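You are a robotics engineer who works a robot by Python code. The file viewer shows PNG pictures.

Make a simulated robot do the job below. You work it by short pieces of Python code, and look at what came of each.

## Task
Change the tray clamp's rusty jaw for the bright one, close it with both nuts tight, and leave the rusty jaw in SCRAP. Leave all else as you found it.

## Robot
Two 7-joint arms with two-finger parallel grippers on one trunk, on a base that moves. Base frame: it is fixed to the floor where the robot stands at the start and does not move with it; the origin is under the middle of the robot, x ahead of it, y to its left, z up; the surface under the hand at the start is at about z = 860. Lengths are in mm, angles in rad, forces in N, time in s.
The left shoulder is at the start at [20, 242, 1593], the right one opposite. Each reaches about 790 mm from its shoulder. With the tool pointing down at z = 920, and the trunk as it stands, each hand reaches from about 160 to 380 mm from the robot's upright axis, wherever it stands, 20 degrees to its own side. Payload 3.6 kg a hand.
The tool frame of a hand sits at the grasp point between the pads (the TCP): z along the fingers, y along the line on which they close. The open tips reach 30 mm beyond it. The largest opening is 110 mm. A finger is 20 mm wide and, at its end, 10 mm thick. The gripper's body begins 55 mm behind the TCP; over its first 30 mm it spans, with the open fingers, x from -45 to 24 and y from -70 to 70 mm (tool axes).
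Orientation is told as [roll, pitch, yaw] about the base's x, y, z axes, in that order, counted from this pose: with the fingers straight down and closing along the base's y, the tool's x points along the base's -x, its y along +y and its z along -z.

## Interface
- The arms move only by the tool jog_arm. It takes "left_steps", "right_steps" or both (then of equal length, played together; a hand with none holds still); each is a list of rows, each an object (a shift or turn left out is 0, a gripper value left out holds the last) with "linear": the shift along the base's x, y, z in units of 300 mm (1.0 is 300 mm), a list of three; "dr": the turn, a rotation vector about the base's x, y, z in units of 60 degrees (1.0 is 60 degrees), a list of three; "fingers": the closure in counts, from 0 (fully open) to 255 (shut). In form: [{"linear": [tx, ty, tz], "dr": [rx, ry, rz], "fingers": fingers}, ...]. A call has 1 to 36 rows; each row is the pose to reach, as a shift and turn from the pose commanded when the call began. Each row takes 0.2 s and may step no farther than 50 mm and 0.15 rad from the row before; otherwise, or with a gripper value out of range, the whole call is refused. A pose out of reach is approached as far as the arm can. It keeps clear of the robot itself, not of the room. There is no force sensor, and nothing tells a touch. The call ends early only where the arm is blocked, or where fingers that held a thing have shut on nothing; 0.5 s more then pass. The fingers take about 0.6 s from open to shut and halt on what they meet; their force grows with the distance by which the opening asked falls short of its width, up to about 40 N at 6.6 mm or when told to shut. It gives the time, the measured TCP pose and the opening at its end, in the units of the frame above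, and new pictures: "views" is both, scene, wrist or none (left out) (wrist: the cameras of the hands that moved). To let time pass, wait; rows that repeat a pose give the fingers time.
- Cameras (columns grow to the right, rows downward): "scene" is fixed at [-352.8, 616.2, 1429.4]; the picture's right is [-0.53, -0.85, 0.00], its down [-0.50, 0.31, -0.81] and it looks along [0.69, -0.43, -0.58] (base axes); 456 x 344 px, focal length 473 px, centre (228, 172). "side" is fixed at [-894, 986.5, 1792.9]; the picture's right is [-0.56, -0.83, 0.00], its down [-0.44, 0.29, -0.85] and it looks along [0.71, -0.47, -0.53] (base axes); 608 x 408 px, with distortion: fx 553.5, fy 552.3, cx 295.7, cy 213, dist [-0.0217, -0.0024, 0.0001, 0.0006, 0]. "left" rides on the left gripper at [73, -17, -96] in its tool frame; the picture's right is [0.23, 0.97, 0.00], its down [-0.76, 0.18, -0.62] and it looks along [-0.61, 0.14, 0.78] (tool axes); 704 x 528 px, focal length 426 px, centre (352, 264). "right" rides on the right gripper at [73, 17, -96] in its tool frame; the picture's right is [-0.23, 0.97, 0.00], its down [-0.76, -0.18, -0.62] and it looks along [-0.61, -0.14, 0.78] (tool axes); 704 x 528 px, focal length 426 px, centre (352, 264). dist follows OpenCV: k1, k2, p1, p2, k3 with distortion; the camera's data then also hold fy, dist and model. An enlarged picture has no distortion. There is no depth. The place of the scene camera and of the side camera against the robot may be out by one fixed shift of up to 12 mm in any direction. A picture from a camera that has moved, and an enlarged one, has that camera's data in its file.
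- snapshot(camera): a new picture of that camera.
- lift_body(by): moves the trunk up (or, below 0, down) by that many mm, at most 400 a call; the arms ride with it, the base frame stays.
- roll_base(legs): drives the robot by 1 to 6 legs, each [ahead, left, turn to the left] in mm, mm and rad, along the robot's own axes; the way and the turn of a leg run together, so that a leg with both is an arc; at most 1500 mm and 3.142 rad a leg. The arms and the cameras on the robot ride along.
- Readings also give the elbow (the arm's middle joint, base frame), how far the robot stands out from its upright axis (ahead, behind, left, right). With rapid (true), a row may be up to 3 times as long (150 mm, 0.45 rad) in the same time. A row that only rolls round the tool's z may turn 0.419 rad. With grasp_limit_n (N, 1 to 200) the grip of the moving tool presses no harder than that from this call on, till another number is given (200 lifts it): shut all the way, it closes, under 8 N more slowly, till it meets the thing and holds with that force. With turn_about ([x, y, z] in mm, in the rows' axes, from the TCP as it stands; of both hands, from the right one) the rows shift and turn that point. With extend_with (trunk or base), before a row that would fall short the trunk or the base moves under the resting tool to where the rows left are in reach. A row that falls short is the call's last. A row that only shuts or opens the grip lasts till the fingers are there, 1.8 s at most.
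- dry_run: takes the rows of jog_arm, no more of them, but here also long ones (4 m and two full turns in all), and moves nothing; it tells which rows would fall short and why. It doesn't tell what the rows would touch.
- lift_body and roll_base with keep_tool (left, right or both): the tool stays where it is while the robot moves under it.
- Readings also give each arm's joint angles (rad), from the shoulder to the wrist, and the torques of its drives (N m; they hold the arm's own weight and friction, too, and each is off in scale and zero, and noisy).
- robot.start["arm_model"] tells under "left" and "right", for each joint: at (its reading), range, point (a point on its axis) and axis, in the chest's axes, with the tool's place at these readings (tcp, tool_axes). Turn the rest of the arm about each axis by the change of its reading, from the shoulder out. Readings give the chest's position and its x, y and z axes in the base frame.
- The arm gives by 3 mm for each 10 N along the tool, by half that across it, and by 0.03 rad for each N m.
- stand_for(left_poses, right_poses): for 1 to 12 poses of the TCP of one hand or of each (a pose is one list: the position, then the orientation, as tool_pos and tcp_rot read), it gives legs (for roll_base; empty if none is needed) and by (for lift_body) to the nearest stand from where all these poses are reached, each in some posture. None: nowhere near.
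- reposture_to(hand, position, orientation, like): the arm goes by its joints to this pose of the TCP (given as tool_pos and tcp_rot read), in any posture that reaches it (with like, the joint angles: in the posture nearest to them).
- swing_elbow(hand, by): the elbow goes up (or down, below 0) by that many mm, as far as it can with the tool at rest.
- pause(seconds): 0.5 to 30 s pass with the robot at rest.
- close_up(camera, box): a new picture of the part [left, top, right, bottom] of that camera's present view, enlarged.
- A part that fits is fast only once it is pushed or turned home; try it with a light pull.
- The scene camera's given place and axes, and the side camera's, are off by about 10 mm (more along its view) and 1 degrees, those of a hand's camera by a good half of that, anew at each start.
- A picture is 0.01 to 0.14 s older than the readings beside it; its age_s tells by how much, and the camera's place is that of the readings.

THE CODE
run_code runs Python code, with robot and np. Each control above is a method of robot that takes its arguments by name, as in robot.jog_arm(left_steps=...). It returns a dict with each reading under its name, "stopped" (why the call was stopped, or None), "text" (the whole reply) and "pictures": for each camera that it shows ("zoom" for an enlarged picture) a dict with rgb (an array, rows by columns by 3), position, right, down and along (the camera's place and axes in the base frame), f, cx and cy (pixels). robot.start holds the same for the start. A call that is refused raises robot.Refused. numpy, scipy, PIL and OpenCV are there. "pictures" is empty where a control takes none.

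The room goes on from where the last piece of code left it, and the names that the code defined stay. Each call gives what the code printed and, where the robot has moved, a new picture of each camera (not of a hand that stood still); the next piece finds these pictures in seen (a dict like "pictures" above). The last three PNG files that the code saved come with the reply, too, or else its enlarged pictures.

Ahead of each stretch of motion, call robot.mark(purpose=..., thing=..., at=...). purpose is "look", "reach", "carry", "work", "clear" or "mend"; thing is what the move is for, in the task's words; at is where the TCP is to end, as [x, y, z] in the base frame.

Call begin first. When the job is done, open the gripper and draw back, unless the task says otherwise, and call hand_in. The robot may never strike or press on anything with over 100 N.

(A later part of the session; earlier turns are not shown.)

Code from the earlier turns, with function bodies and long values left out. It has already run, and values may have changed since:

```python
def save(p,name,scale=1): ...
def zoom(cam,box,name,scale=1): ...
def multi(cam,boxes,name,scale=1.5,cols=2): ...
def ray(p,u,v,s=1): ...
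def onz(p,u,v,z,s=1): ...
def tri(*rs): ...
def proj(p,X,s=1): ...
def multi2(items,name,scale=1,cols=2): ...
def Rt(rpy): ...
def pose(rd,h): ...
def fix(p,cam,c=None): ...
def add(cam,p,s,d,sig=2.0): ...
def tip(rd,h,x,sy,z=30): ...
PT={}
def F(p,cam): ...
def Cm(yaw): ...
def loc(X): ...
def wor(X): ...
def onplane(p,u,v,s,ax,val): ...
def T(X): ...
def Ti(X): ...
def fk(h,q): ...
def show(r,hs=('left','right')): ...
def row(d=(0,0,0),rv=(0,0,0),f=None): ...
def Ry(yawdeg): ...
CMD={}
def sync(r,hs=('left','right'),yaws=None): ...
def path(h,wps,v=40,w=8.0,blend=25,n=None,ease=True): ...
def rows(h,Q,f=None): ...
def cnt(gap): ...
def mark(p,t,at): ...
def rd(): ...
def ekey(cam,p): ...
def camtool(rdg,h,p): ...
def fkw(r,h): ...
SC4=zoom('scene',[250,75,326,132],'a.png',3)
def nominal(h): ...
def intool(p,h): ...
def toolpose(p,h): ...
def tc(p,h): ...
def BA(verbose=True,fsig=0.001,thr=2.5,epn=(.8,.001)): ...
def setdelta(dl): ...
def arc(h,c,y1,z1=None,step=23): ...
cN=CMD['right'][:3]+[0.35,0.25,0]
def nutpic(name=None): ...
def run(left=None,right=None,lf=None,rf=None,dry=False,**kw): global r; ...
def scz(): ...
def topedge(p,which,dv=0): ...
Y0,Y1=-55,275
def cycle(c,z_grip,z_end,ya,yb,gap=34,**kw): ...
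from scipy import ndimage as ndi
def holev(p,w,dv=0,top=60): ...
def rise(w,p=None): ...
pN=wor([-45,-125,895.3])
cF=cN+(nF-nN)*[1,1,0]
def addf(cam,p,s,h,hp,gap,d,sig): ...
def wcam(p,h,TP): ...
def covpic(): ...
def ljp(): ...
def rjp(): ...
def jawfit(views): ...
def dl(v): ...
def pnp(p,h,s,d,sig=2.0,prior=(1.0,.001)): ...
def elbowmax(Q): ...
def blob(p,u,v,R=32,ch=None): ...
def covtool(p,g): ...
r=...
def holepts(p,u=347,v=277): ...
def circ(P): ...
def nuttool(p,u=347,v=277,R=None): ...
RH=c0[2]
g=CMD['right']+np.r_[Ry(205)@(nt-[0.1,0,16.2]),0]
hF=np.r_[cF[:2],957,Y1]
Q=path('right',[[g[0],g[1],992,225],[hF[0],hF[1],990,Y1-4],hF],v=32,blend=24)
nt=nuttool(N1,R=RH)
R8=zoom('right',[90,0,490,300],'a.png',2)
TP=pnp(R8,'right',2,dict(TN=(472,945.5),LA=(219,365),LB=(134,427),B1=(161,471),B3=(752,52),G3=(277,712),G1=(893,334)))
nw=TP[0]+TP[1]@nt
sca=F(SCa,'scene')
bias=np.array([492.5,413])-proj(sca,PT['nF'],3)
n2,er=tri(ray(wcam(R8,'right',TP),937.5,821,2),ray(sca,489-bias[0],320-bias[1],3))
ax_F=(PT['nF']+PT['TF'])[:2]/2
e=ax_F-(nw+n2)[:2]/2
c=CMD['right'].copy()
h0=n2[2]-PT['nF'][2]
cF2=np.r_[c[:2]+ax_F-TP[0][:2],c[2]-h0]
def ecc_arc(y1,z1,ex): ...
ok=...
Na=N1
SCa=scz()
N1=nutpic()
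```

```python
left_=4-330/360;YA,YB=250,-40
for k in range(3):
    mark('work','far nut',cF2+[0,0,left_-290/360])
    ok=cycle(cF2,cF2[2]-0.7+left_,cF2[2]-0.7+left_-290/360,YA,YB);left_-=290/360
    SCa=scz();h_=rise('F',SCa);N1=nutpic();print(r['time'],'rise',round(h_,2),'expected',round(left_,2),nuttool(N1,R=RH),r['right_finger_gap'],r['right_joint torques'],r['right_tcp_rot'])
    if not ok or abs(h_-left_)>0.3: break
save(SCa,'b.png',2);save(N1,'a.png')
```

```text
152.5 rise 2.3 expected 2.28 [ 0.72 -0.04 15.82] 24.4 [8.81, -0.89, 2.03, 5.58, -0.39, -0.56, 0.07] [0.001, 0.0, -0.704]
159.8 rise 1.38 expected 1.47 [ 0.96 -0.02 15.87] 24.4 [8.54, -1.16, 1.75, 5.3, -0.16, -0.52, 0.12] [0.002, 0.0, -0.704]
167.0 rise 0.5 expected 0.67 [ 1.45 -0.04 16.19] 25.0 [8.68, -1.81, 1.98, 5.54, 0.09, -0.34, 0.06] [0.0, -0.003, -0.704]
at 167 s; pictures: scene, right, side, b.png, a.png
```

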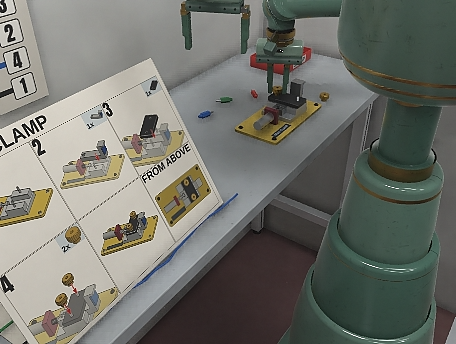

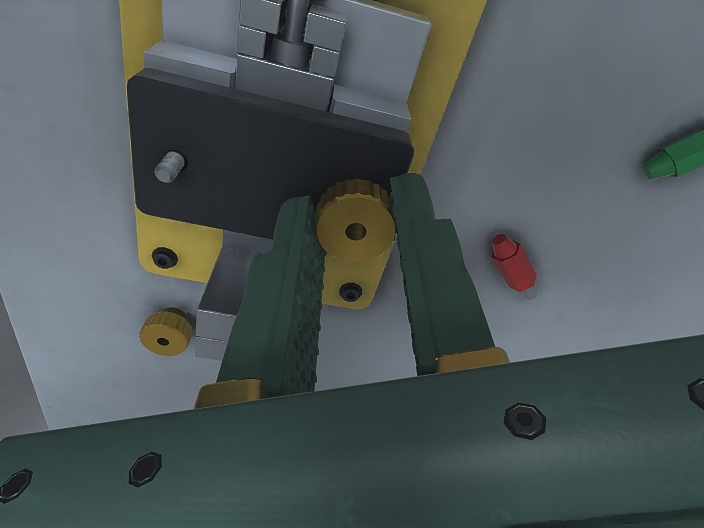

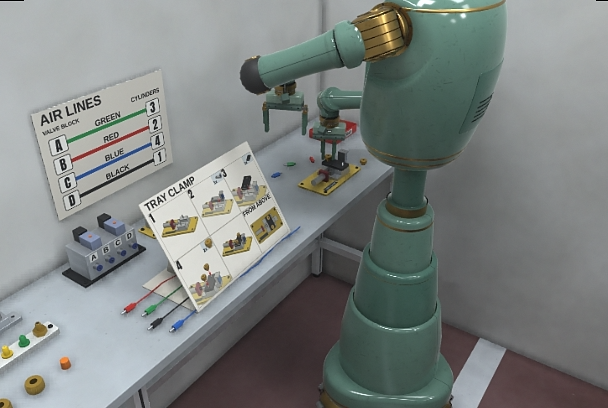

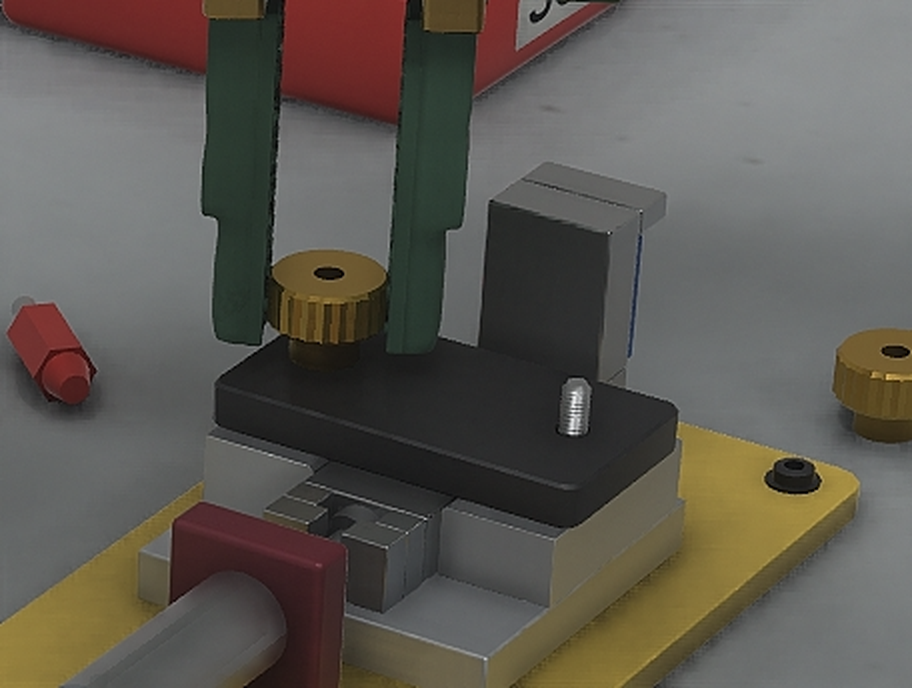

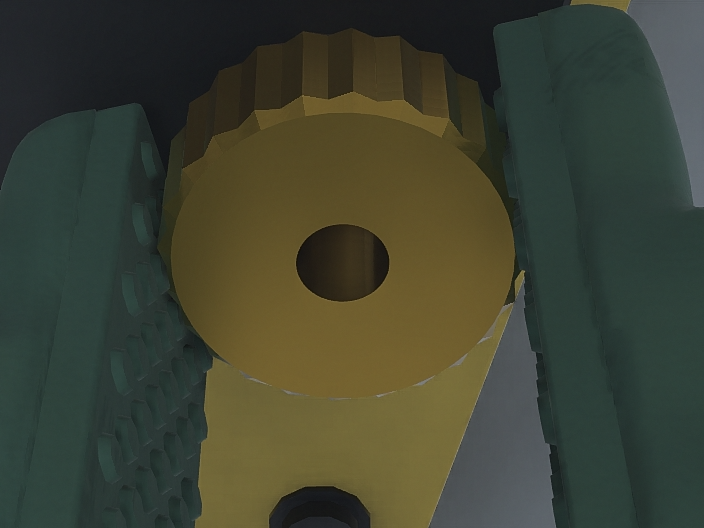

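```python
cF2[:2]+=(Ry(250)@[0.9,0,0])[:2]
mark('work','far nut',cF2)
ok=cycle(cF2,cF2[2]-0.7+0.6,cF2[2]-0.7,YA,70)
ims=[]
def rep(w):
    p=nutpic();ims.append(p['rgb'][0:330,130:570]);y=np.degrees(r['right_tcp_rot'][2]);lag=(y-CMD['right'][3]+180)%360-180
    print('yaw',CMD['right'][3],'lag',round(lag,2),'tq7',r['right_joint torques'][6],'gap',r['right_finger_gap'],'rise',round(rise(w),2),nuttool(p,R=RH));return r['right_joint torques'][6]
tq=rep('F')
while ok and abs(tq)<0.25 and CMD['right'][3]>-15:
    ok=run(right=arc('right',CMD['right'],CMD['right'][3]-30,step=12));tq=rep('F')
save({'rgb':np.hstack(ims)},'a.png');save(scz(),'b.png',2)
```

```text
yaw 70.0 lag -0.1 tq7 0.08 gap 24.7 rise 1.75 [ 0.51 -0.04 16.2 ]
yaw 40.0 lag -0.06 tq7 0.09 gap 24.7 rise 1.55 [ 0.51 -0.04 16.21]
yaw 10.0 lag -0.15 tq7 0.13 gap 24.7 rise 0.0 [ 0.57 -0.04 16.12]
yaw -20.0 lag 0.4 tq7 0.3 gap 24.3 rise 0.0 [ 0.7  -0.04 16.15]
at 177 s; pictures: scene, right, side, a.png, b.png
```

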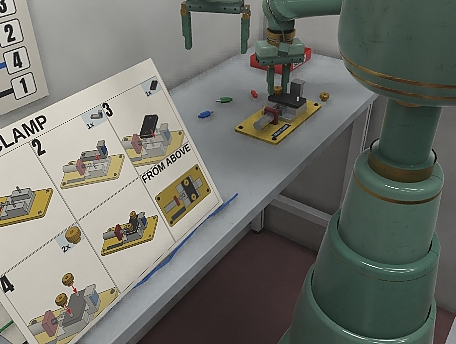

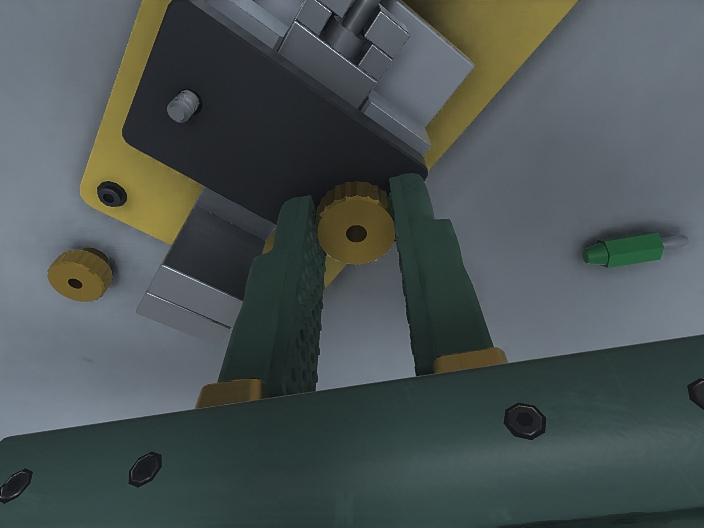

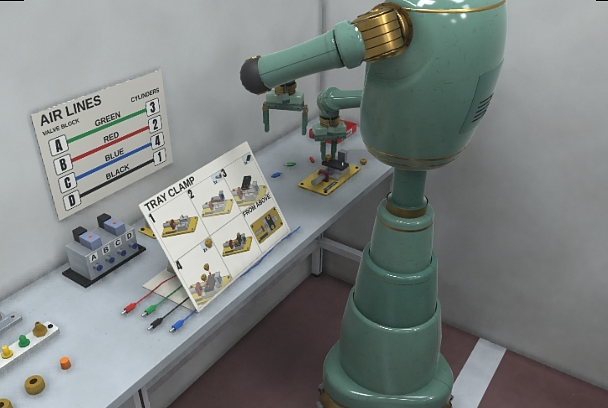

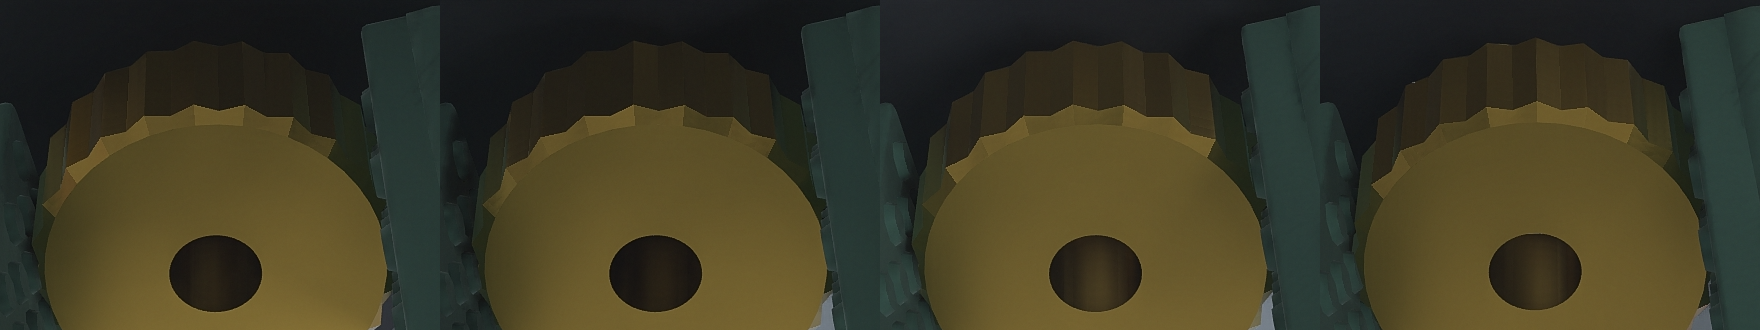

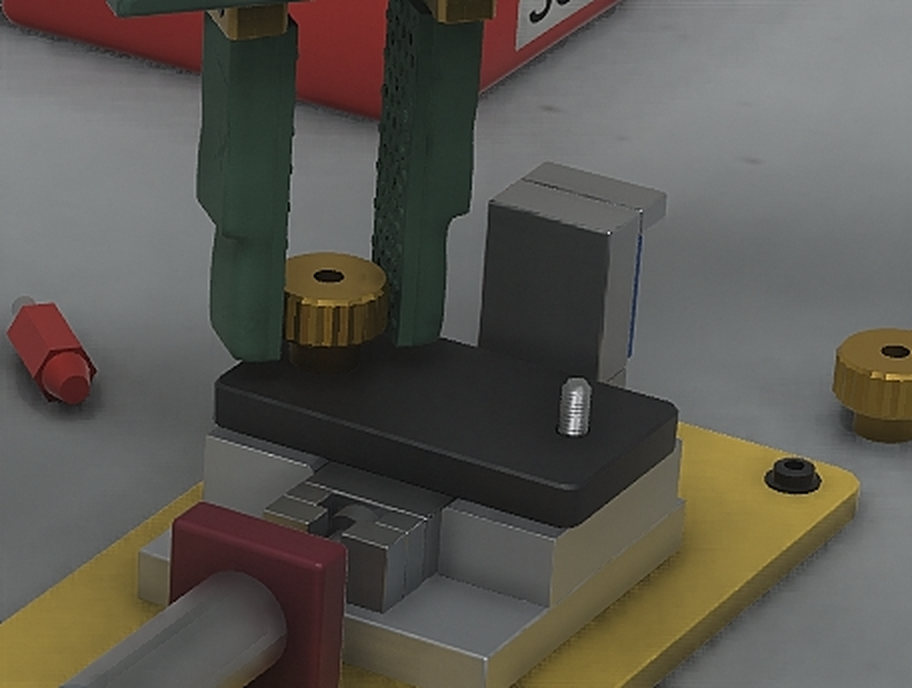

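```python
def teeth(p,N=None):
    cam=tc(p,'right');c=nuttool(p,R=RH);im=p['rgb'].astype(float);g=(im[...,0]-im[...,2])/(im.sum(2)+30)
    th=np.radians(13+np.arange(-42,42,0.5));rs=np.arange(10,15,0.02);o=[]
    for t in th:
        uv=proj(cam,c+np.stack([rs*np.cos(t),rs*np.sin(t),0*rs+10],1));s=ndi.map_coordinates(g,[uv[:,1]-.5,uv[:,0]-.5],order=1)
        o.append(rs[np.argmin(ndi.gaussian_filter1d(s,4,order=1))])
    o=np.array(o);o-=np.polyval(np.polyfit(th,o,2),th)
    if N is None: return {n:round(abs((o*np.exp(1j*n*th)).mean()),3) for n in range(20,29)}
    z=(o*np.exp(1j*N*th)).mean();return round(np.degrees(np.angle(z))/N%(360/N),2),round(abs(z),3)
p=nutpic();print(teeth(p),teeth(p,24));Sa=scz()
ims=[]
ok=run(right=arc('right',CMD['right'],CMD['right'][3]-10,step=5),rf=255,grasp_limit_n=200);rep('F');print(teeth(nutpic(),24));Sb=scz()
save({'rgb':np.hstack([SC4['rgb'][55:135,120:210],Sa['rgb'][115:195,120:210],Sb['rgb'][115:195,120:210]])},'a.png',5)
```

```text
{20: np.float64(0.007), 21: np.float64(0.037), 22: np.float64(0.069), 23: np.float64(0.094), 24: np.float64(0.105), 25: np.float64(0.1), 26: np.float64(0.079), 27: np.float64(0.049), 28: np.float64(0.019)} (np.float64(13.84), np.float64(0.105))
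yaw -30.0 lag 1.07 tq7 0.6 gap 24.4 rise 0.0 [ 1.07 -0.05 16.26]
(np.float64(10.28), np.float64(0.111))
at 178 s; pictures: scene, right, side, a.png
```

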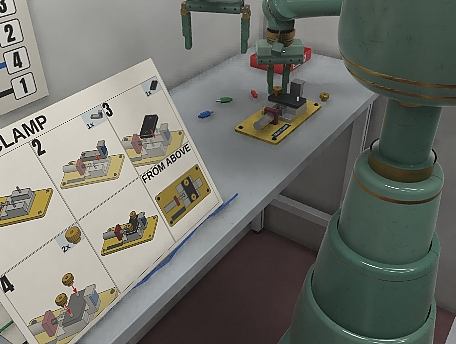

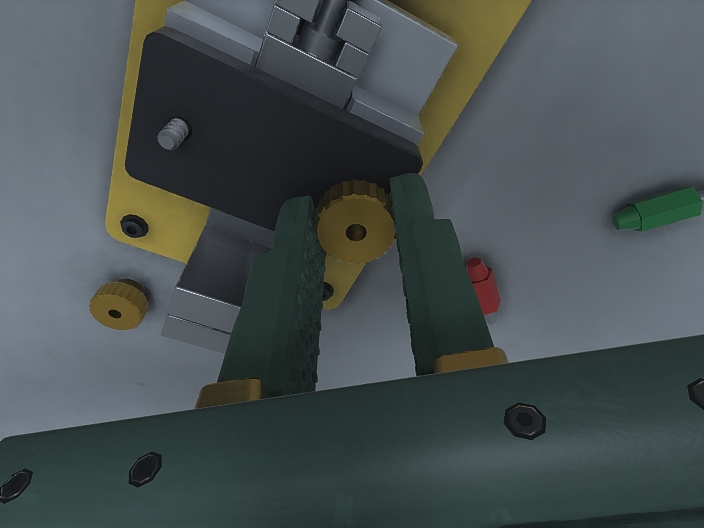

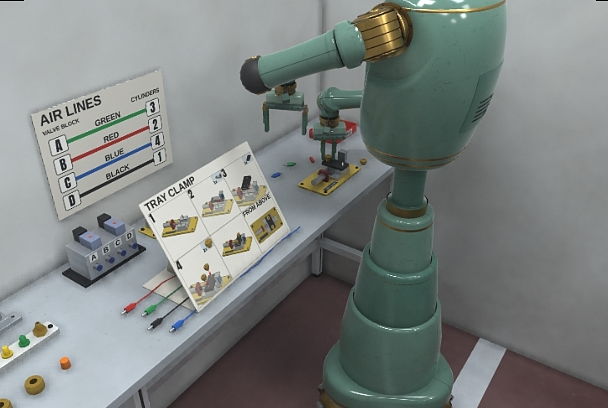

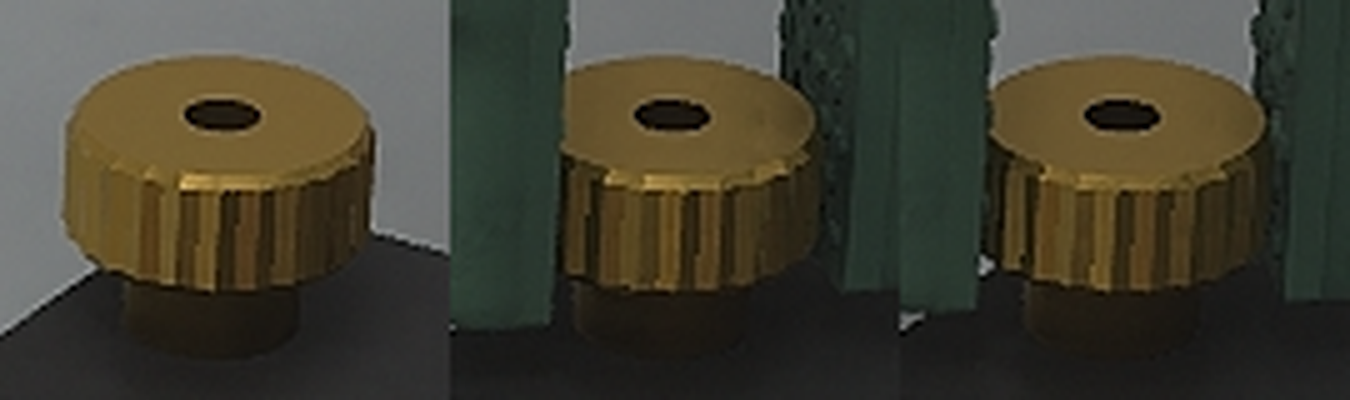

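```python
ok=run(right=arc('right',CMD['right'],CMD['right'][3]-10,step=5),rf=255);rep('F');print(teeth(nutpic(),24));Sc=scz()
save({'rgb':np.hstack([Sa['rgb'][115:195,120:210],Sb['rgb'][115:195,120:210],Sc['rgb'][115:195,120:210]])},'a.png',5)
```

```text
yaw -40.0 lag 0.64 tq7 0.39 gap 25.0 rise 0.0 [ 1.16 -0.08 16.34]
(np.float64(1.09), np.float64(0.112))
at 179 s; pictures: scene, right, side, a.png
```

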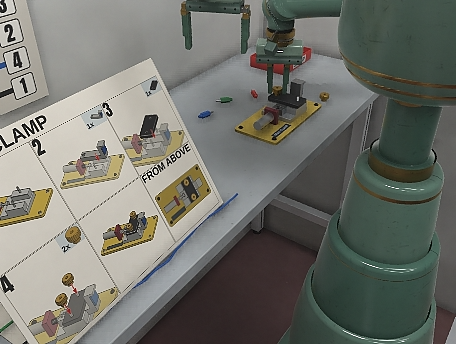

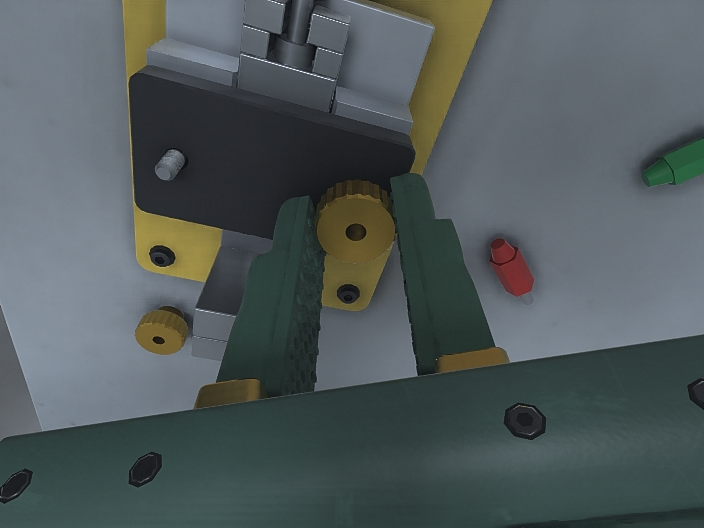

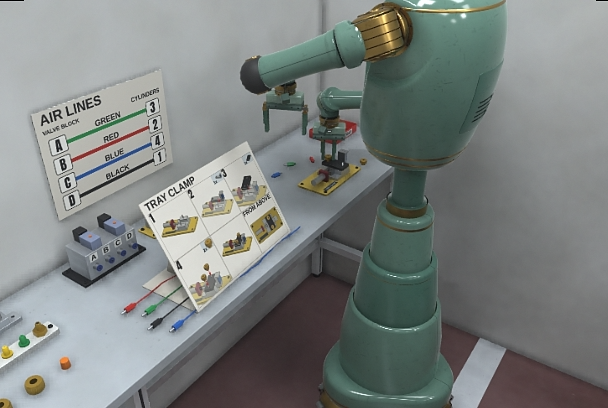

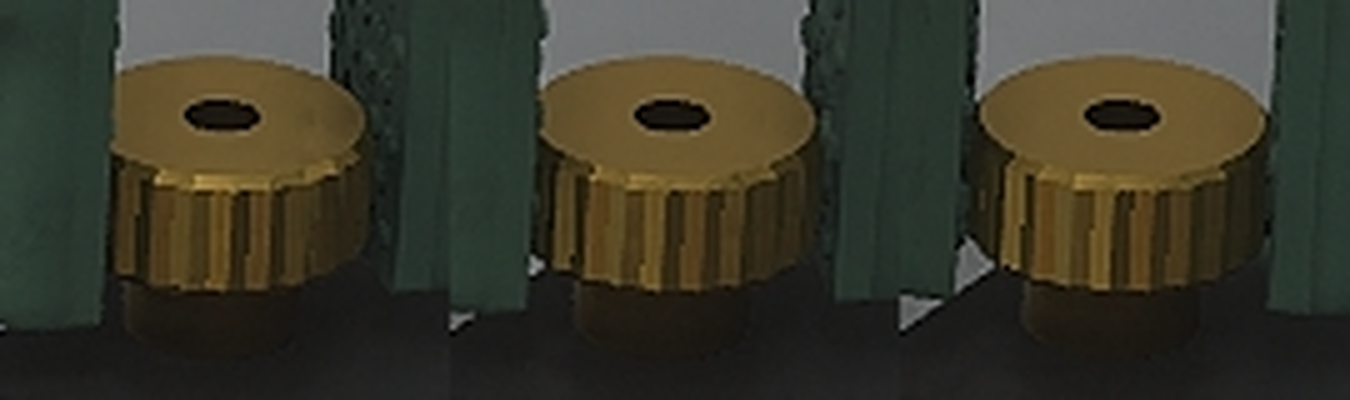

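```python
mark('clear','far nut',CMD['right'])
ok=run(right=[CMD['right']],rf=cnt(40));Sd=scz();print(teeth(nutpic(),24),r['right_tcp_rot'])
c=CMD['right'].copy();gN=np.r_[pN[:2]+[0,1.0],895.6,210]
Q=path('right',[[c[0],c[1],998,25],[gN[0],gN[1],998,150],gN],v=28,w=20,blend=30);print(len(Q),min(elbowmax(Q)))
if run(right=Q,dry=True):
    mark('reach','near nut',gN);ok=run(right=Q,rapid=True);show(r,['right'])
N1=nutpic('a.png');nt=nuttool(N1,R=RH);print(nt);Se=scz()
save({'rgb':np.hstack([Sc['rgb'][115:195,120:210],Sd['rgb'][115:195,120:210],Se['rgb'][115:195,120:210]])},'b.png',5)
```

```text
(np.float64(0.49), np.float64(0.112)) [-0.004, 0.002, -0.696]
14 -672
dry: every row is in reach
t 183.2 stopped None
right [488.1, -214.3, 895.8] [0.0, -0.005, -2.614] gap 39.7 elbowT [ 201.83 -558.11 1243.3 ]
   q [0.394, 0.737, -1.243, 1.546, 1.042, -1.255, -2.042] tq [8.45, 5.33, 4.35, 4.13, -0.15, 0.1, 0.09]
base [123.2, -86.8, 0.381] out [477.0, 317.0, 389.0, 505.0] chest [126.4, -85.3, 1472.2]
[-0.97  1.3  16.51]
at 183 s; pictures: scene, right, side, a.png, b.png
```

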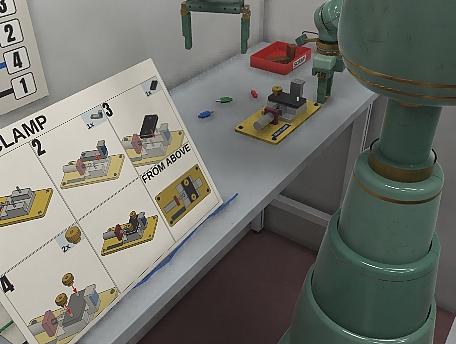

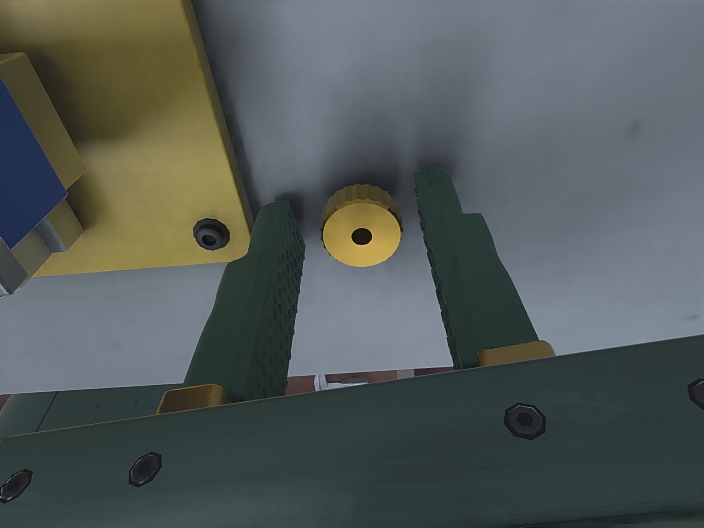

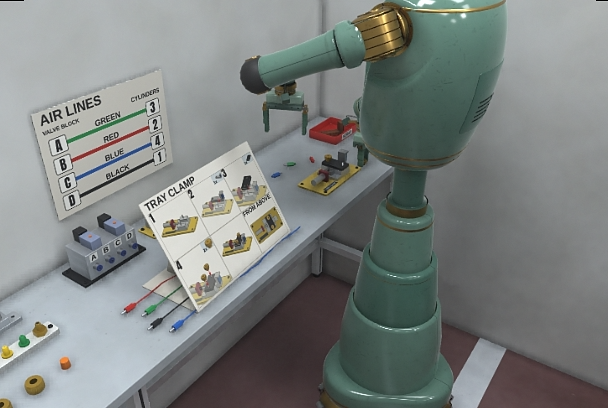

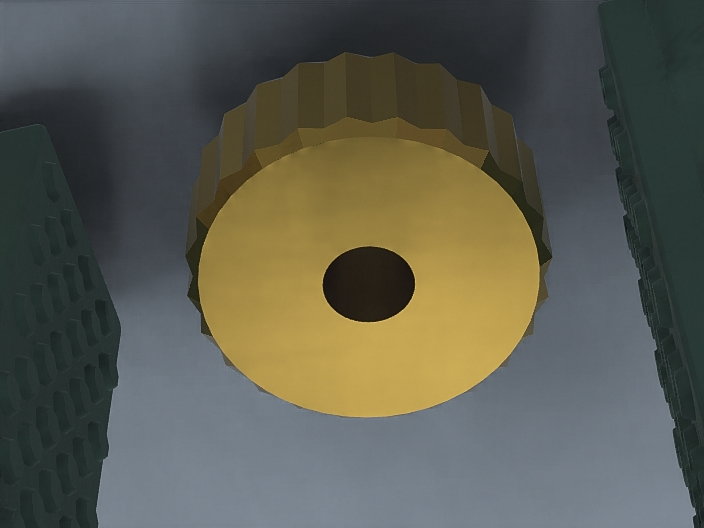

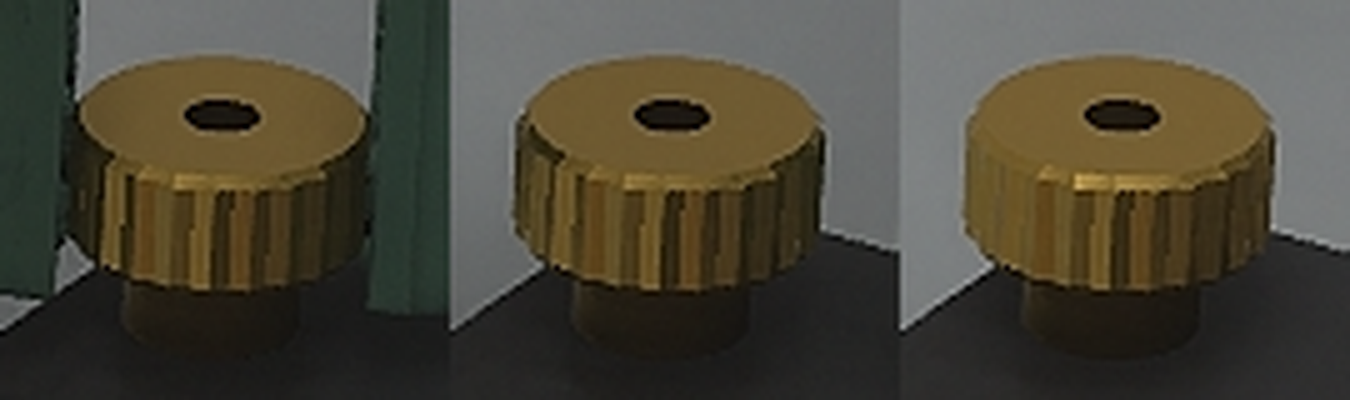

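```python
g=CMD['right']+np.r_[Ry(210)@(nt-[0.0,0,16.2]),0]
ok=run(right=[g,g],rf=[cnt(40),255],grasp_limit_n=40);N1=nutpic();nt=nuttool(N1,R=RH);print(r['right_finger_gap'],nt)
hN=np.r_[cN[:2]+[-0.3,-0.8],957,Y1]
Q=path('right',[[*(g+dl([0,25,0]))[:2],965,228],[hN[0],hN[1],988,Y1-4],hN],v=32,blend=24);print(len(Q),elbowmax(Q),[loc(q[:3]).round() for q in Q])
if ok and abs(nt[0])<1.2 and run(right=Q,dry=True):
    mark('carry','near nut',hN);ok=run(right=Q);show(r,['right'])
N1=nutpic();nt=nuttool(N1,R=RH);print(nt)
R9=zoom('right',[200,0,620,315],'a.png',2);SCa=scz();save(SCa,'b.png',3)
```

```text
24.5 [-0.39 -0.11 16.1 ]
10 [-643, -650, -651, -644, -634, -624, -612, -600, -586, -582] [array([ -45., -119.,  912.]), array([ -45., -109.,  940.]), array([-44., -96., 961.]), array([-42., -80., 970.]), array([-40., -63., 974.]), array([-37., -46., 978.]), array([-34., -28., 982.]), array([-32., -11., 984.]), array([-30.,  -1., 969.]), array([-30.,  -1., 957.])]
dry: every row is in reach
t 186.3 stopped None
right [454.1, -96.4, 956.1] [-0.001, 0.0, -1.479] gap 24.5 elbowT [ 267.49 -505.27 1242.2 ]
   q [0.613, 0.541, -1.428, 1.679, 1.161, -1.557, -2.766] tq [9.98, 1.32, 4.99, 4.75, -0.14, 0.11, 0.06]
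base [123.2, -86.8, 0.381] out [477.0, 317.0, 388.0, 445.0] chest [128.3, -86.2, 1472.6]
[-0.23 -0.08 15.88]
at 186 s; pictures: scene, right, side, a.png, b.png
```

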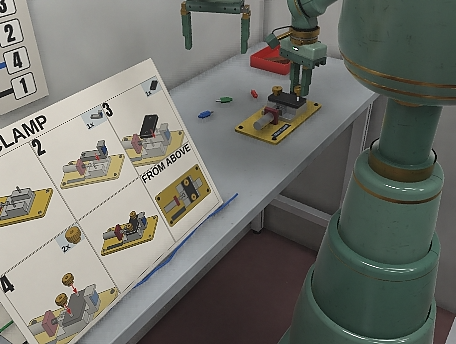

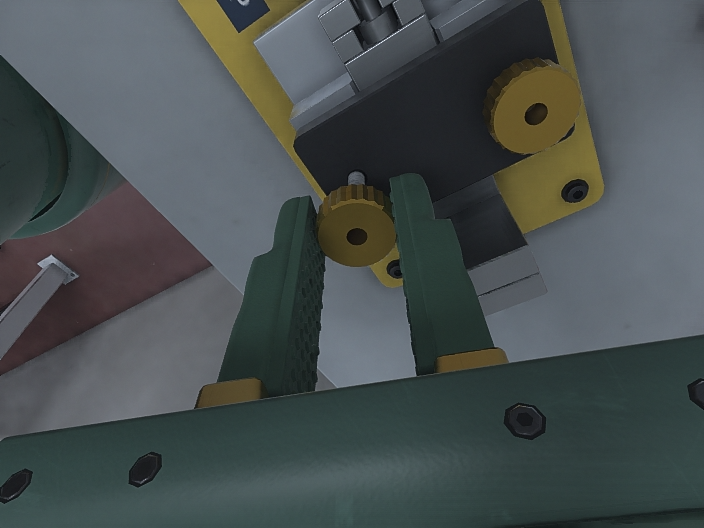

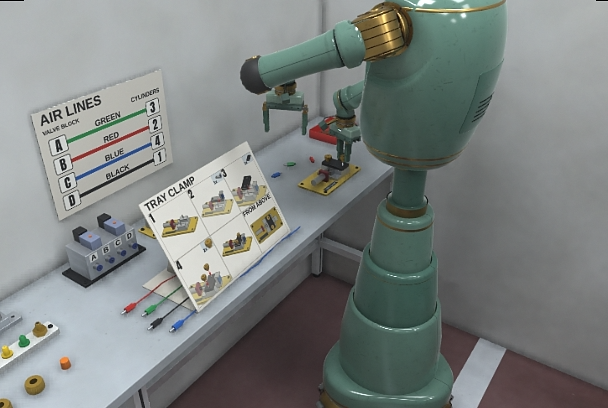

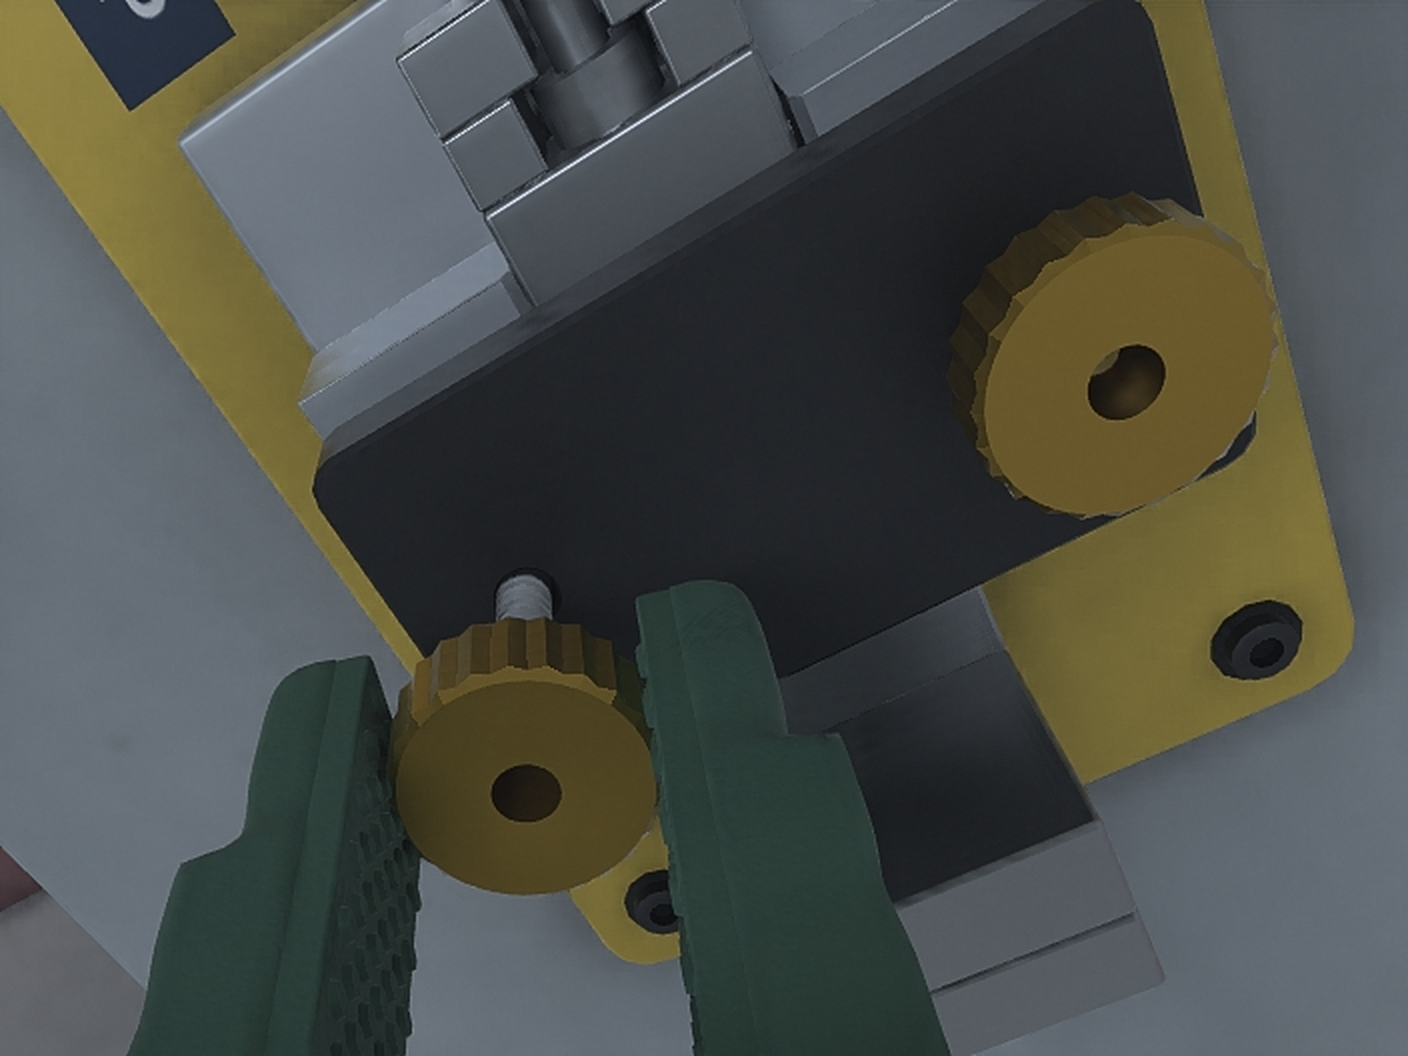

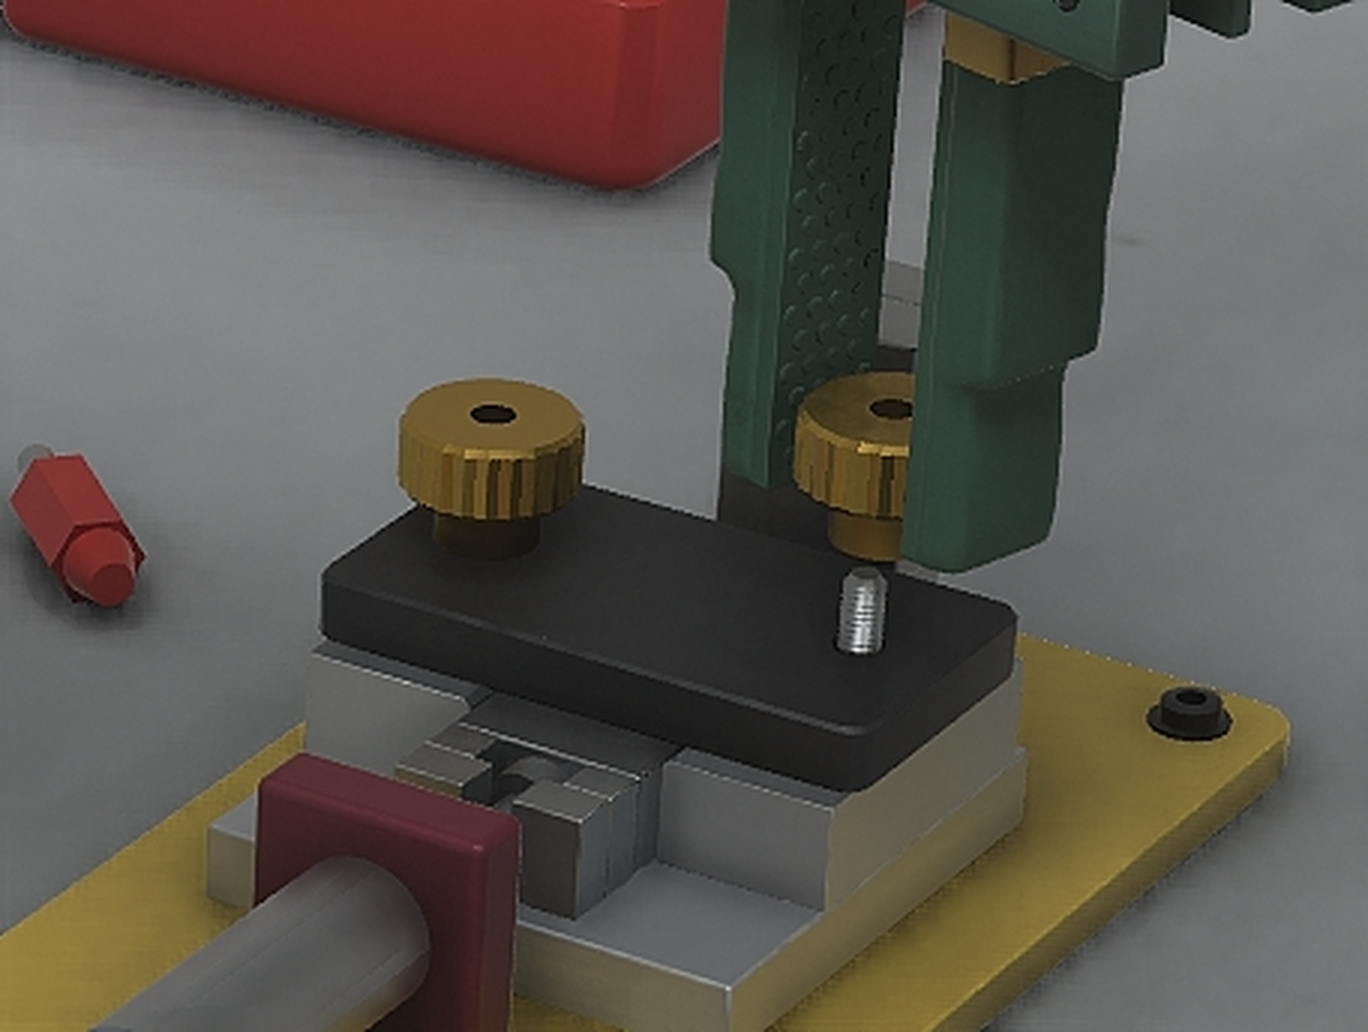

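```python
TP=pnp(R9,'right',2,dict(nF=(1126.5,382),LA=(235,35),LB=(130,111),B1=(180,146),G3=(300,404),S4=(1266,652)))
nw=TP[0]+TP[1]@nt;print('nut',loc(nw),'cmd',loc(CMD['right'][:3]))
sca=F(SCa,'scene');bias=np.array([870.5,519.5])-proj(sca,PT['nN'],3)
n2,er=tri(ray(wcam(R9,'right',TP),526,793,2),ray(sca,893-bias[0],408-bias[1],3));print(loc(n2),er)
ax_N=(PT['nN']+PT['TN'])[:2]/2;e=ax_N-(nw+n2)[:2]/2;print(e);assert np.abs(e).max()<3.5 and np.abs(nw-n2)[:2].max()<1
c=CMD['right'].copy();h0=n2[2]-PT['nN'][2];print('h0',h0)
cN2=np.r_[c[:2]+ax_N-TP[0][:2],c[2]-h0]
ok=run(right=[c+[*e,-z,0] for z in(0.8,2.5,5.5,9,h0-3.0)]);show(r,['right'])
SCa=scz();save(SCa,'b.png',3);print('rise',rise('N',SCa));N1=nutpic('a.png');print(nuttool(N1,R=RH))
```

```text
pnp [-31.21  -1.37 956.4 ] [ -0.1    0.12 -84.74] rms px 0.7808892412355863
nut [-31.36  -1.53 940.52] cmd [-30.15  -0.55 957.  ]
[-31.29  -1.23 941.08] [0.17, 0.17]
[0.54 1.8 ]
h0 16.347302692892413
t 187.7 stopped None
right [453.3, -93.1, 944.6] [-0.002, 0.0, -1.481] gap 24.5 elbowT [ 264.64 -497.73 1238.8 ]
   q [0.604, 0.52, -1.433, 1.628, 1.14, -1.522, -2.793] tq [9.78, 0.51, 4.66, 4.08, -0.35, 0.3, 0.07]
base [123.2, -86.8, 0.381] out [476.0, 317.0, 388.0, 439.0] chest [126.0, -86.9, 1474.2]
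rise 4.013946233259998
[-0.15 -0.07 15.81]
at 188 s; pictures: scene, right, side, b.png, a.png
```

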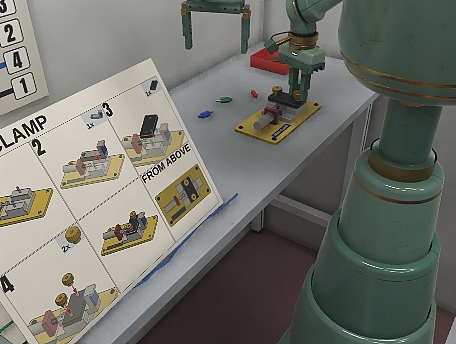

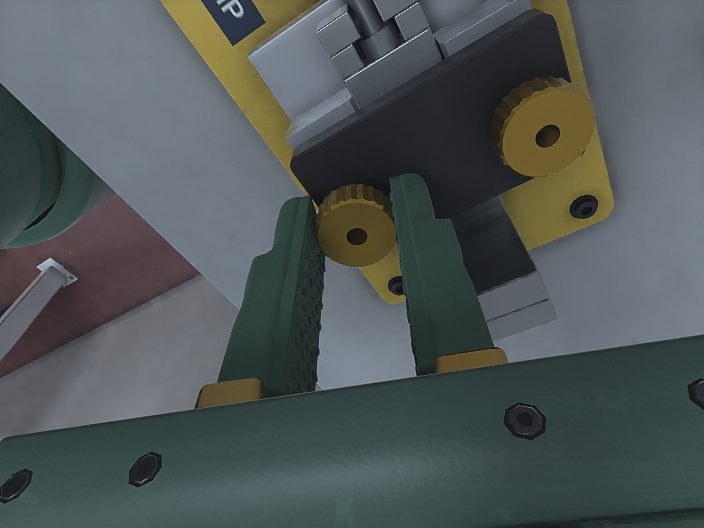

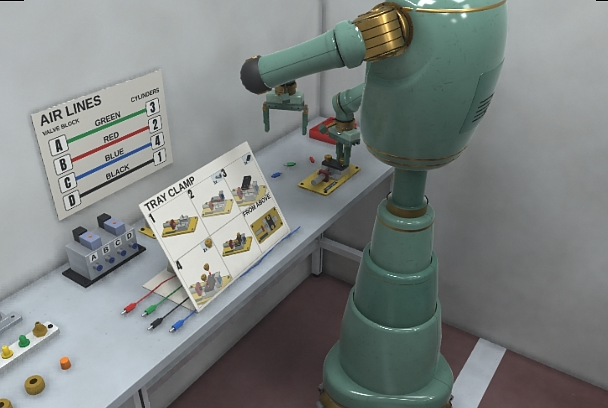

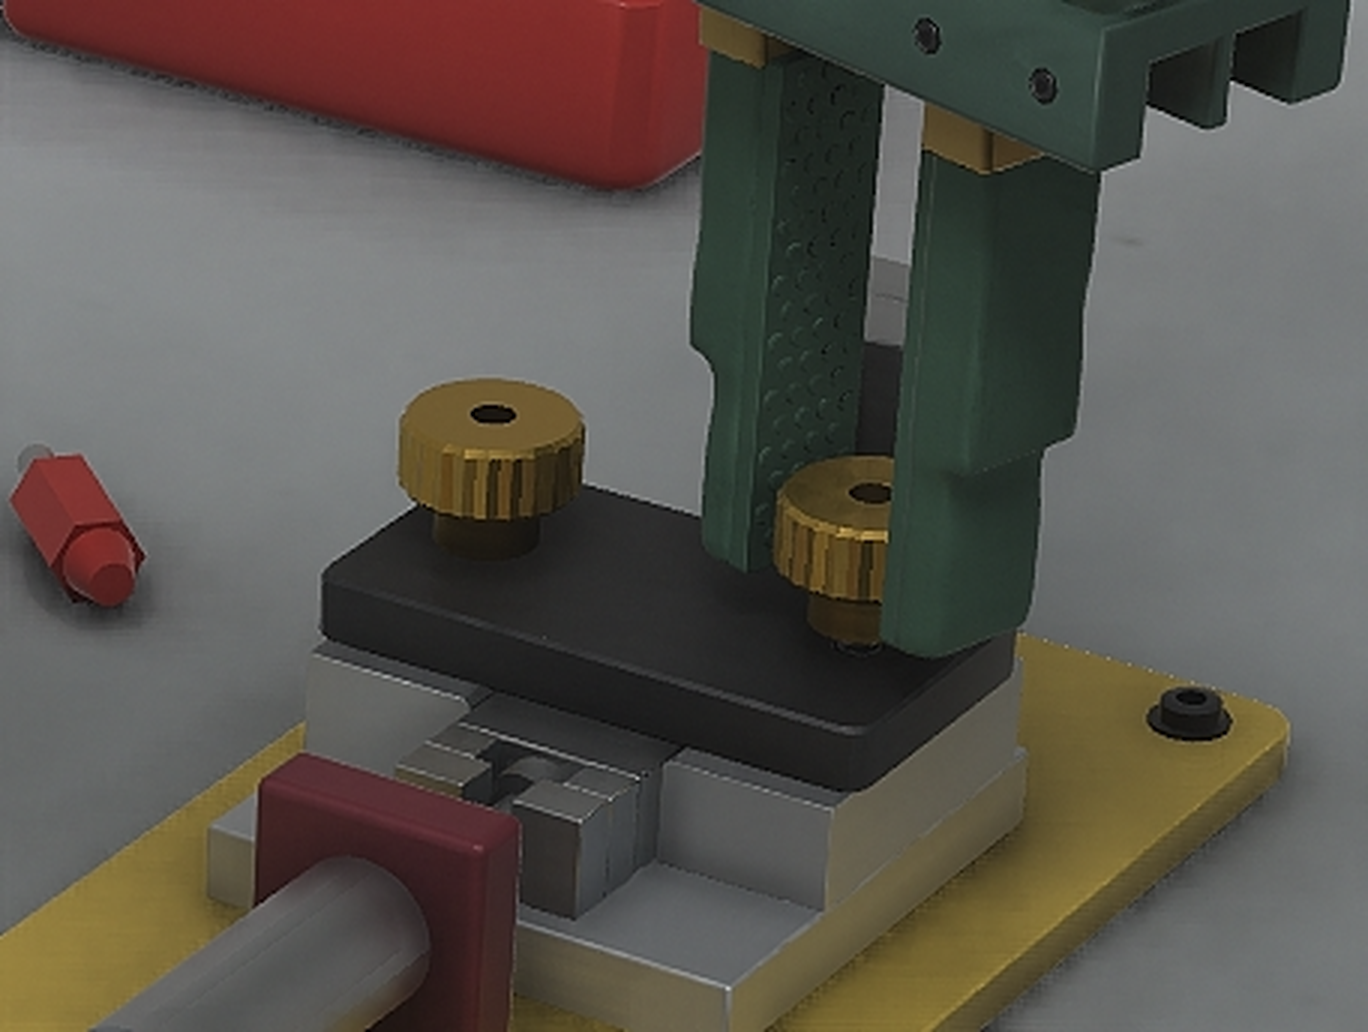

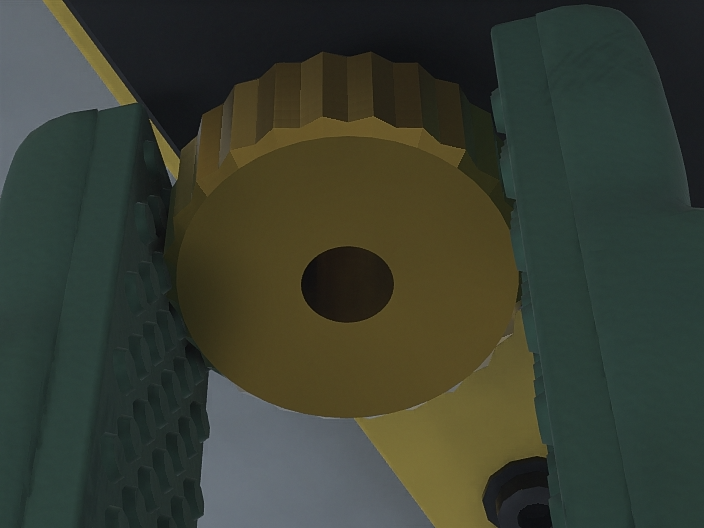

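```python
print(cN,cN2)
mark('work','near nut',cN2+[0,0,3])
ok=run(right=arc('right',CMD['right'],Y0,CMD['right'][2]-0.8));left_=4-330/360
h_=rise('N');print('rise',h_,left_,r['right_joint torques'])
for k in range(3):
    if not ok or abs(h_-left_)>0.3: break
    mark('work','near nut',cN2+[0,0,left_-290/360])
    ok=cycle(cN2,cN2[2]+0.3+left_,cN2[2]+0.3+left_-290/360,YA,YB);left_-=290/360
    SCa=scz();h_=rise('N',SCa);N1=nutpic();nt=nuttool(N1,R=RH);print(r['time'],'rise',round(h_,2),'expected',round(left_,2),nt,r['right_finger_gap'],r['right_joint torques'])
    cN2[:2]+=(Ry(250)@[0.6*np.clip(nt[0],-1.5,1.5),0,0])[:2]
save(scz(),'b.png',2);nutpic('a.png')
```

```text
[454.96 -93.81 941.5 ] [455.1  -92.86 940.65]
rise 3.0748983945255497 3.0833333333333335 [6.37, -3.95, -0.21, 5.11, 0.13, 0.69, 0.06]
198.7 rise 2.3 expected 2.28 [-0.69 -0.06 15.3 ] 24.5 [8.01, -0.85, 1.86, 5.87, -0.82, -0.04, 0.09]
206.0 rise 1.52 expected 1.47 [ 0.38 -0.05 15.31] 24.3 [6.66, -2.74, 1.38, 5.81, -0.32, -0.01, 0.13]
213.3 rise 0.61 expected 0.67 [ 0.21 -0.04 15.52] 24.7 [7.47, -2.68, 1.46, 6.65, -0.37, -0.02, 0.07]
at 213 s; pictures: scene, right, side, b.png, a.png
```

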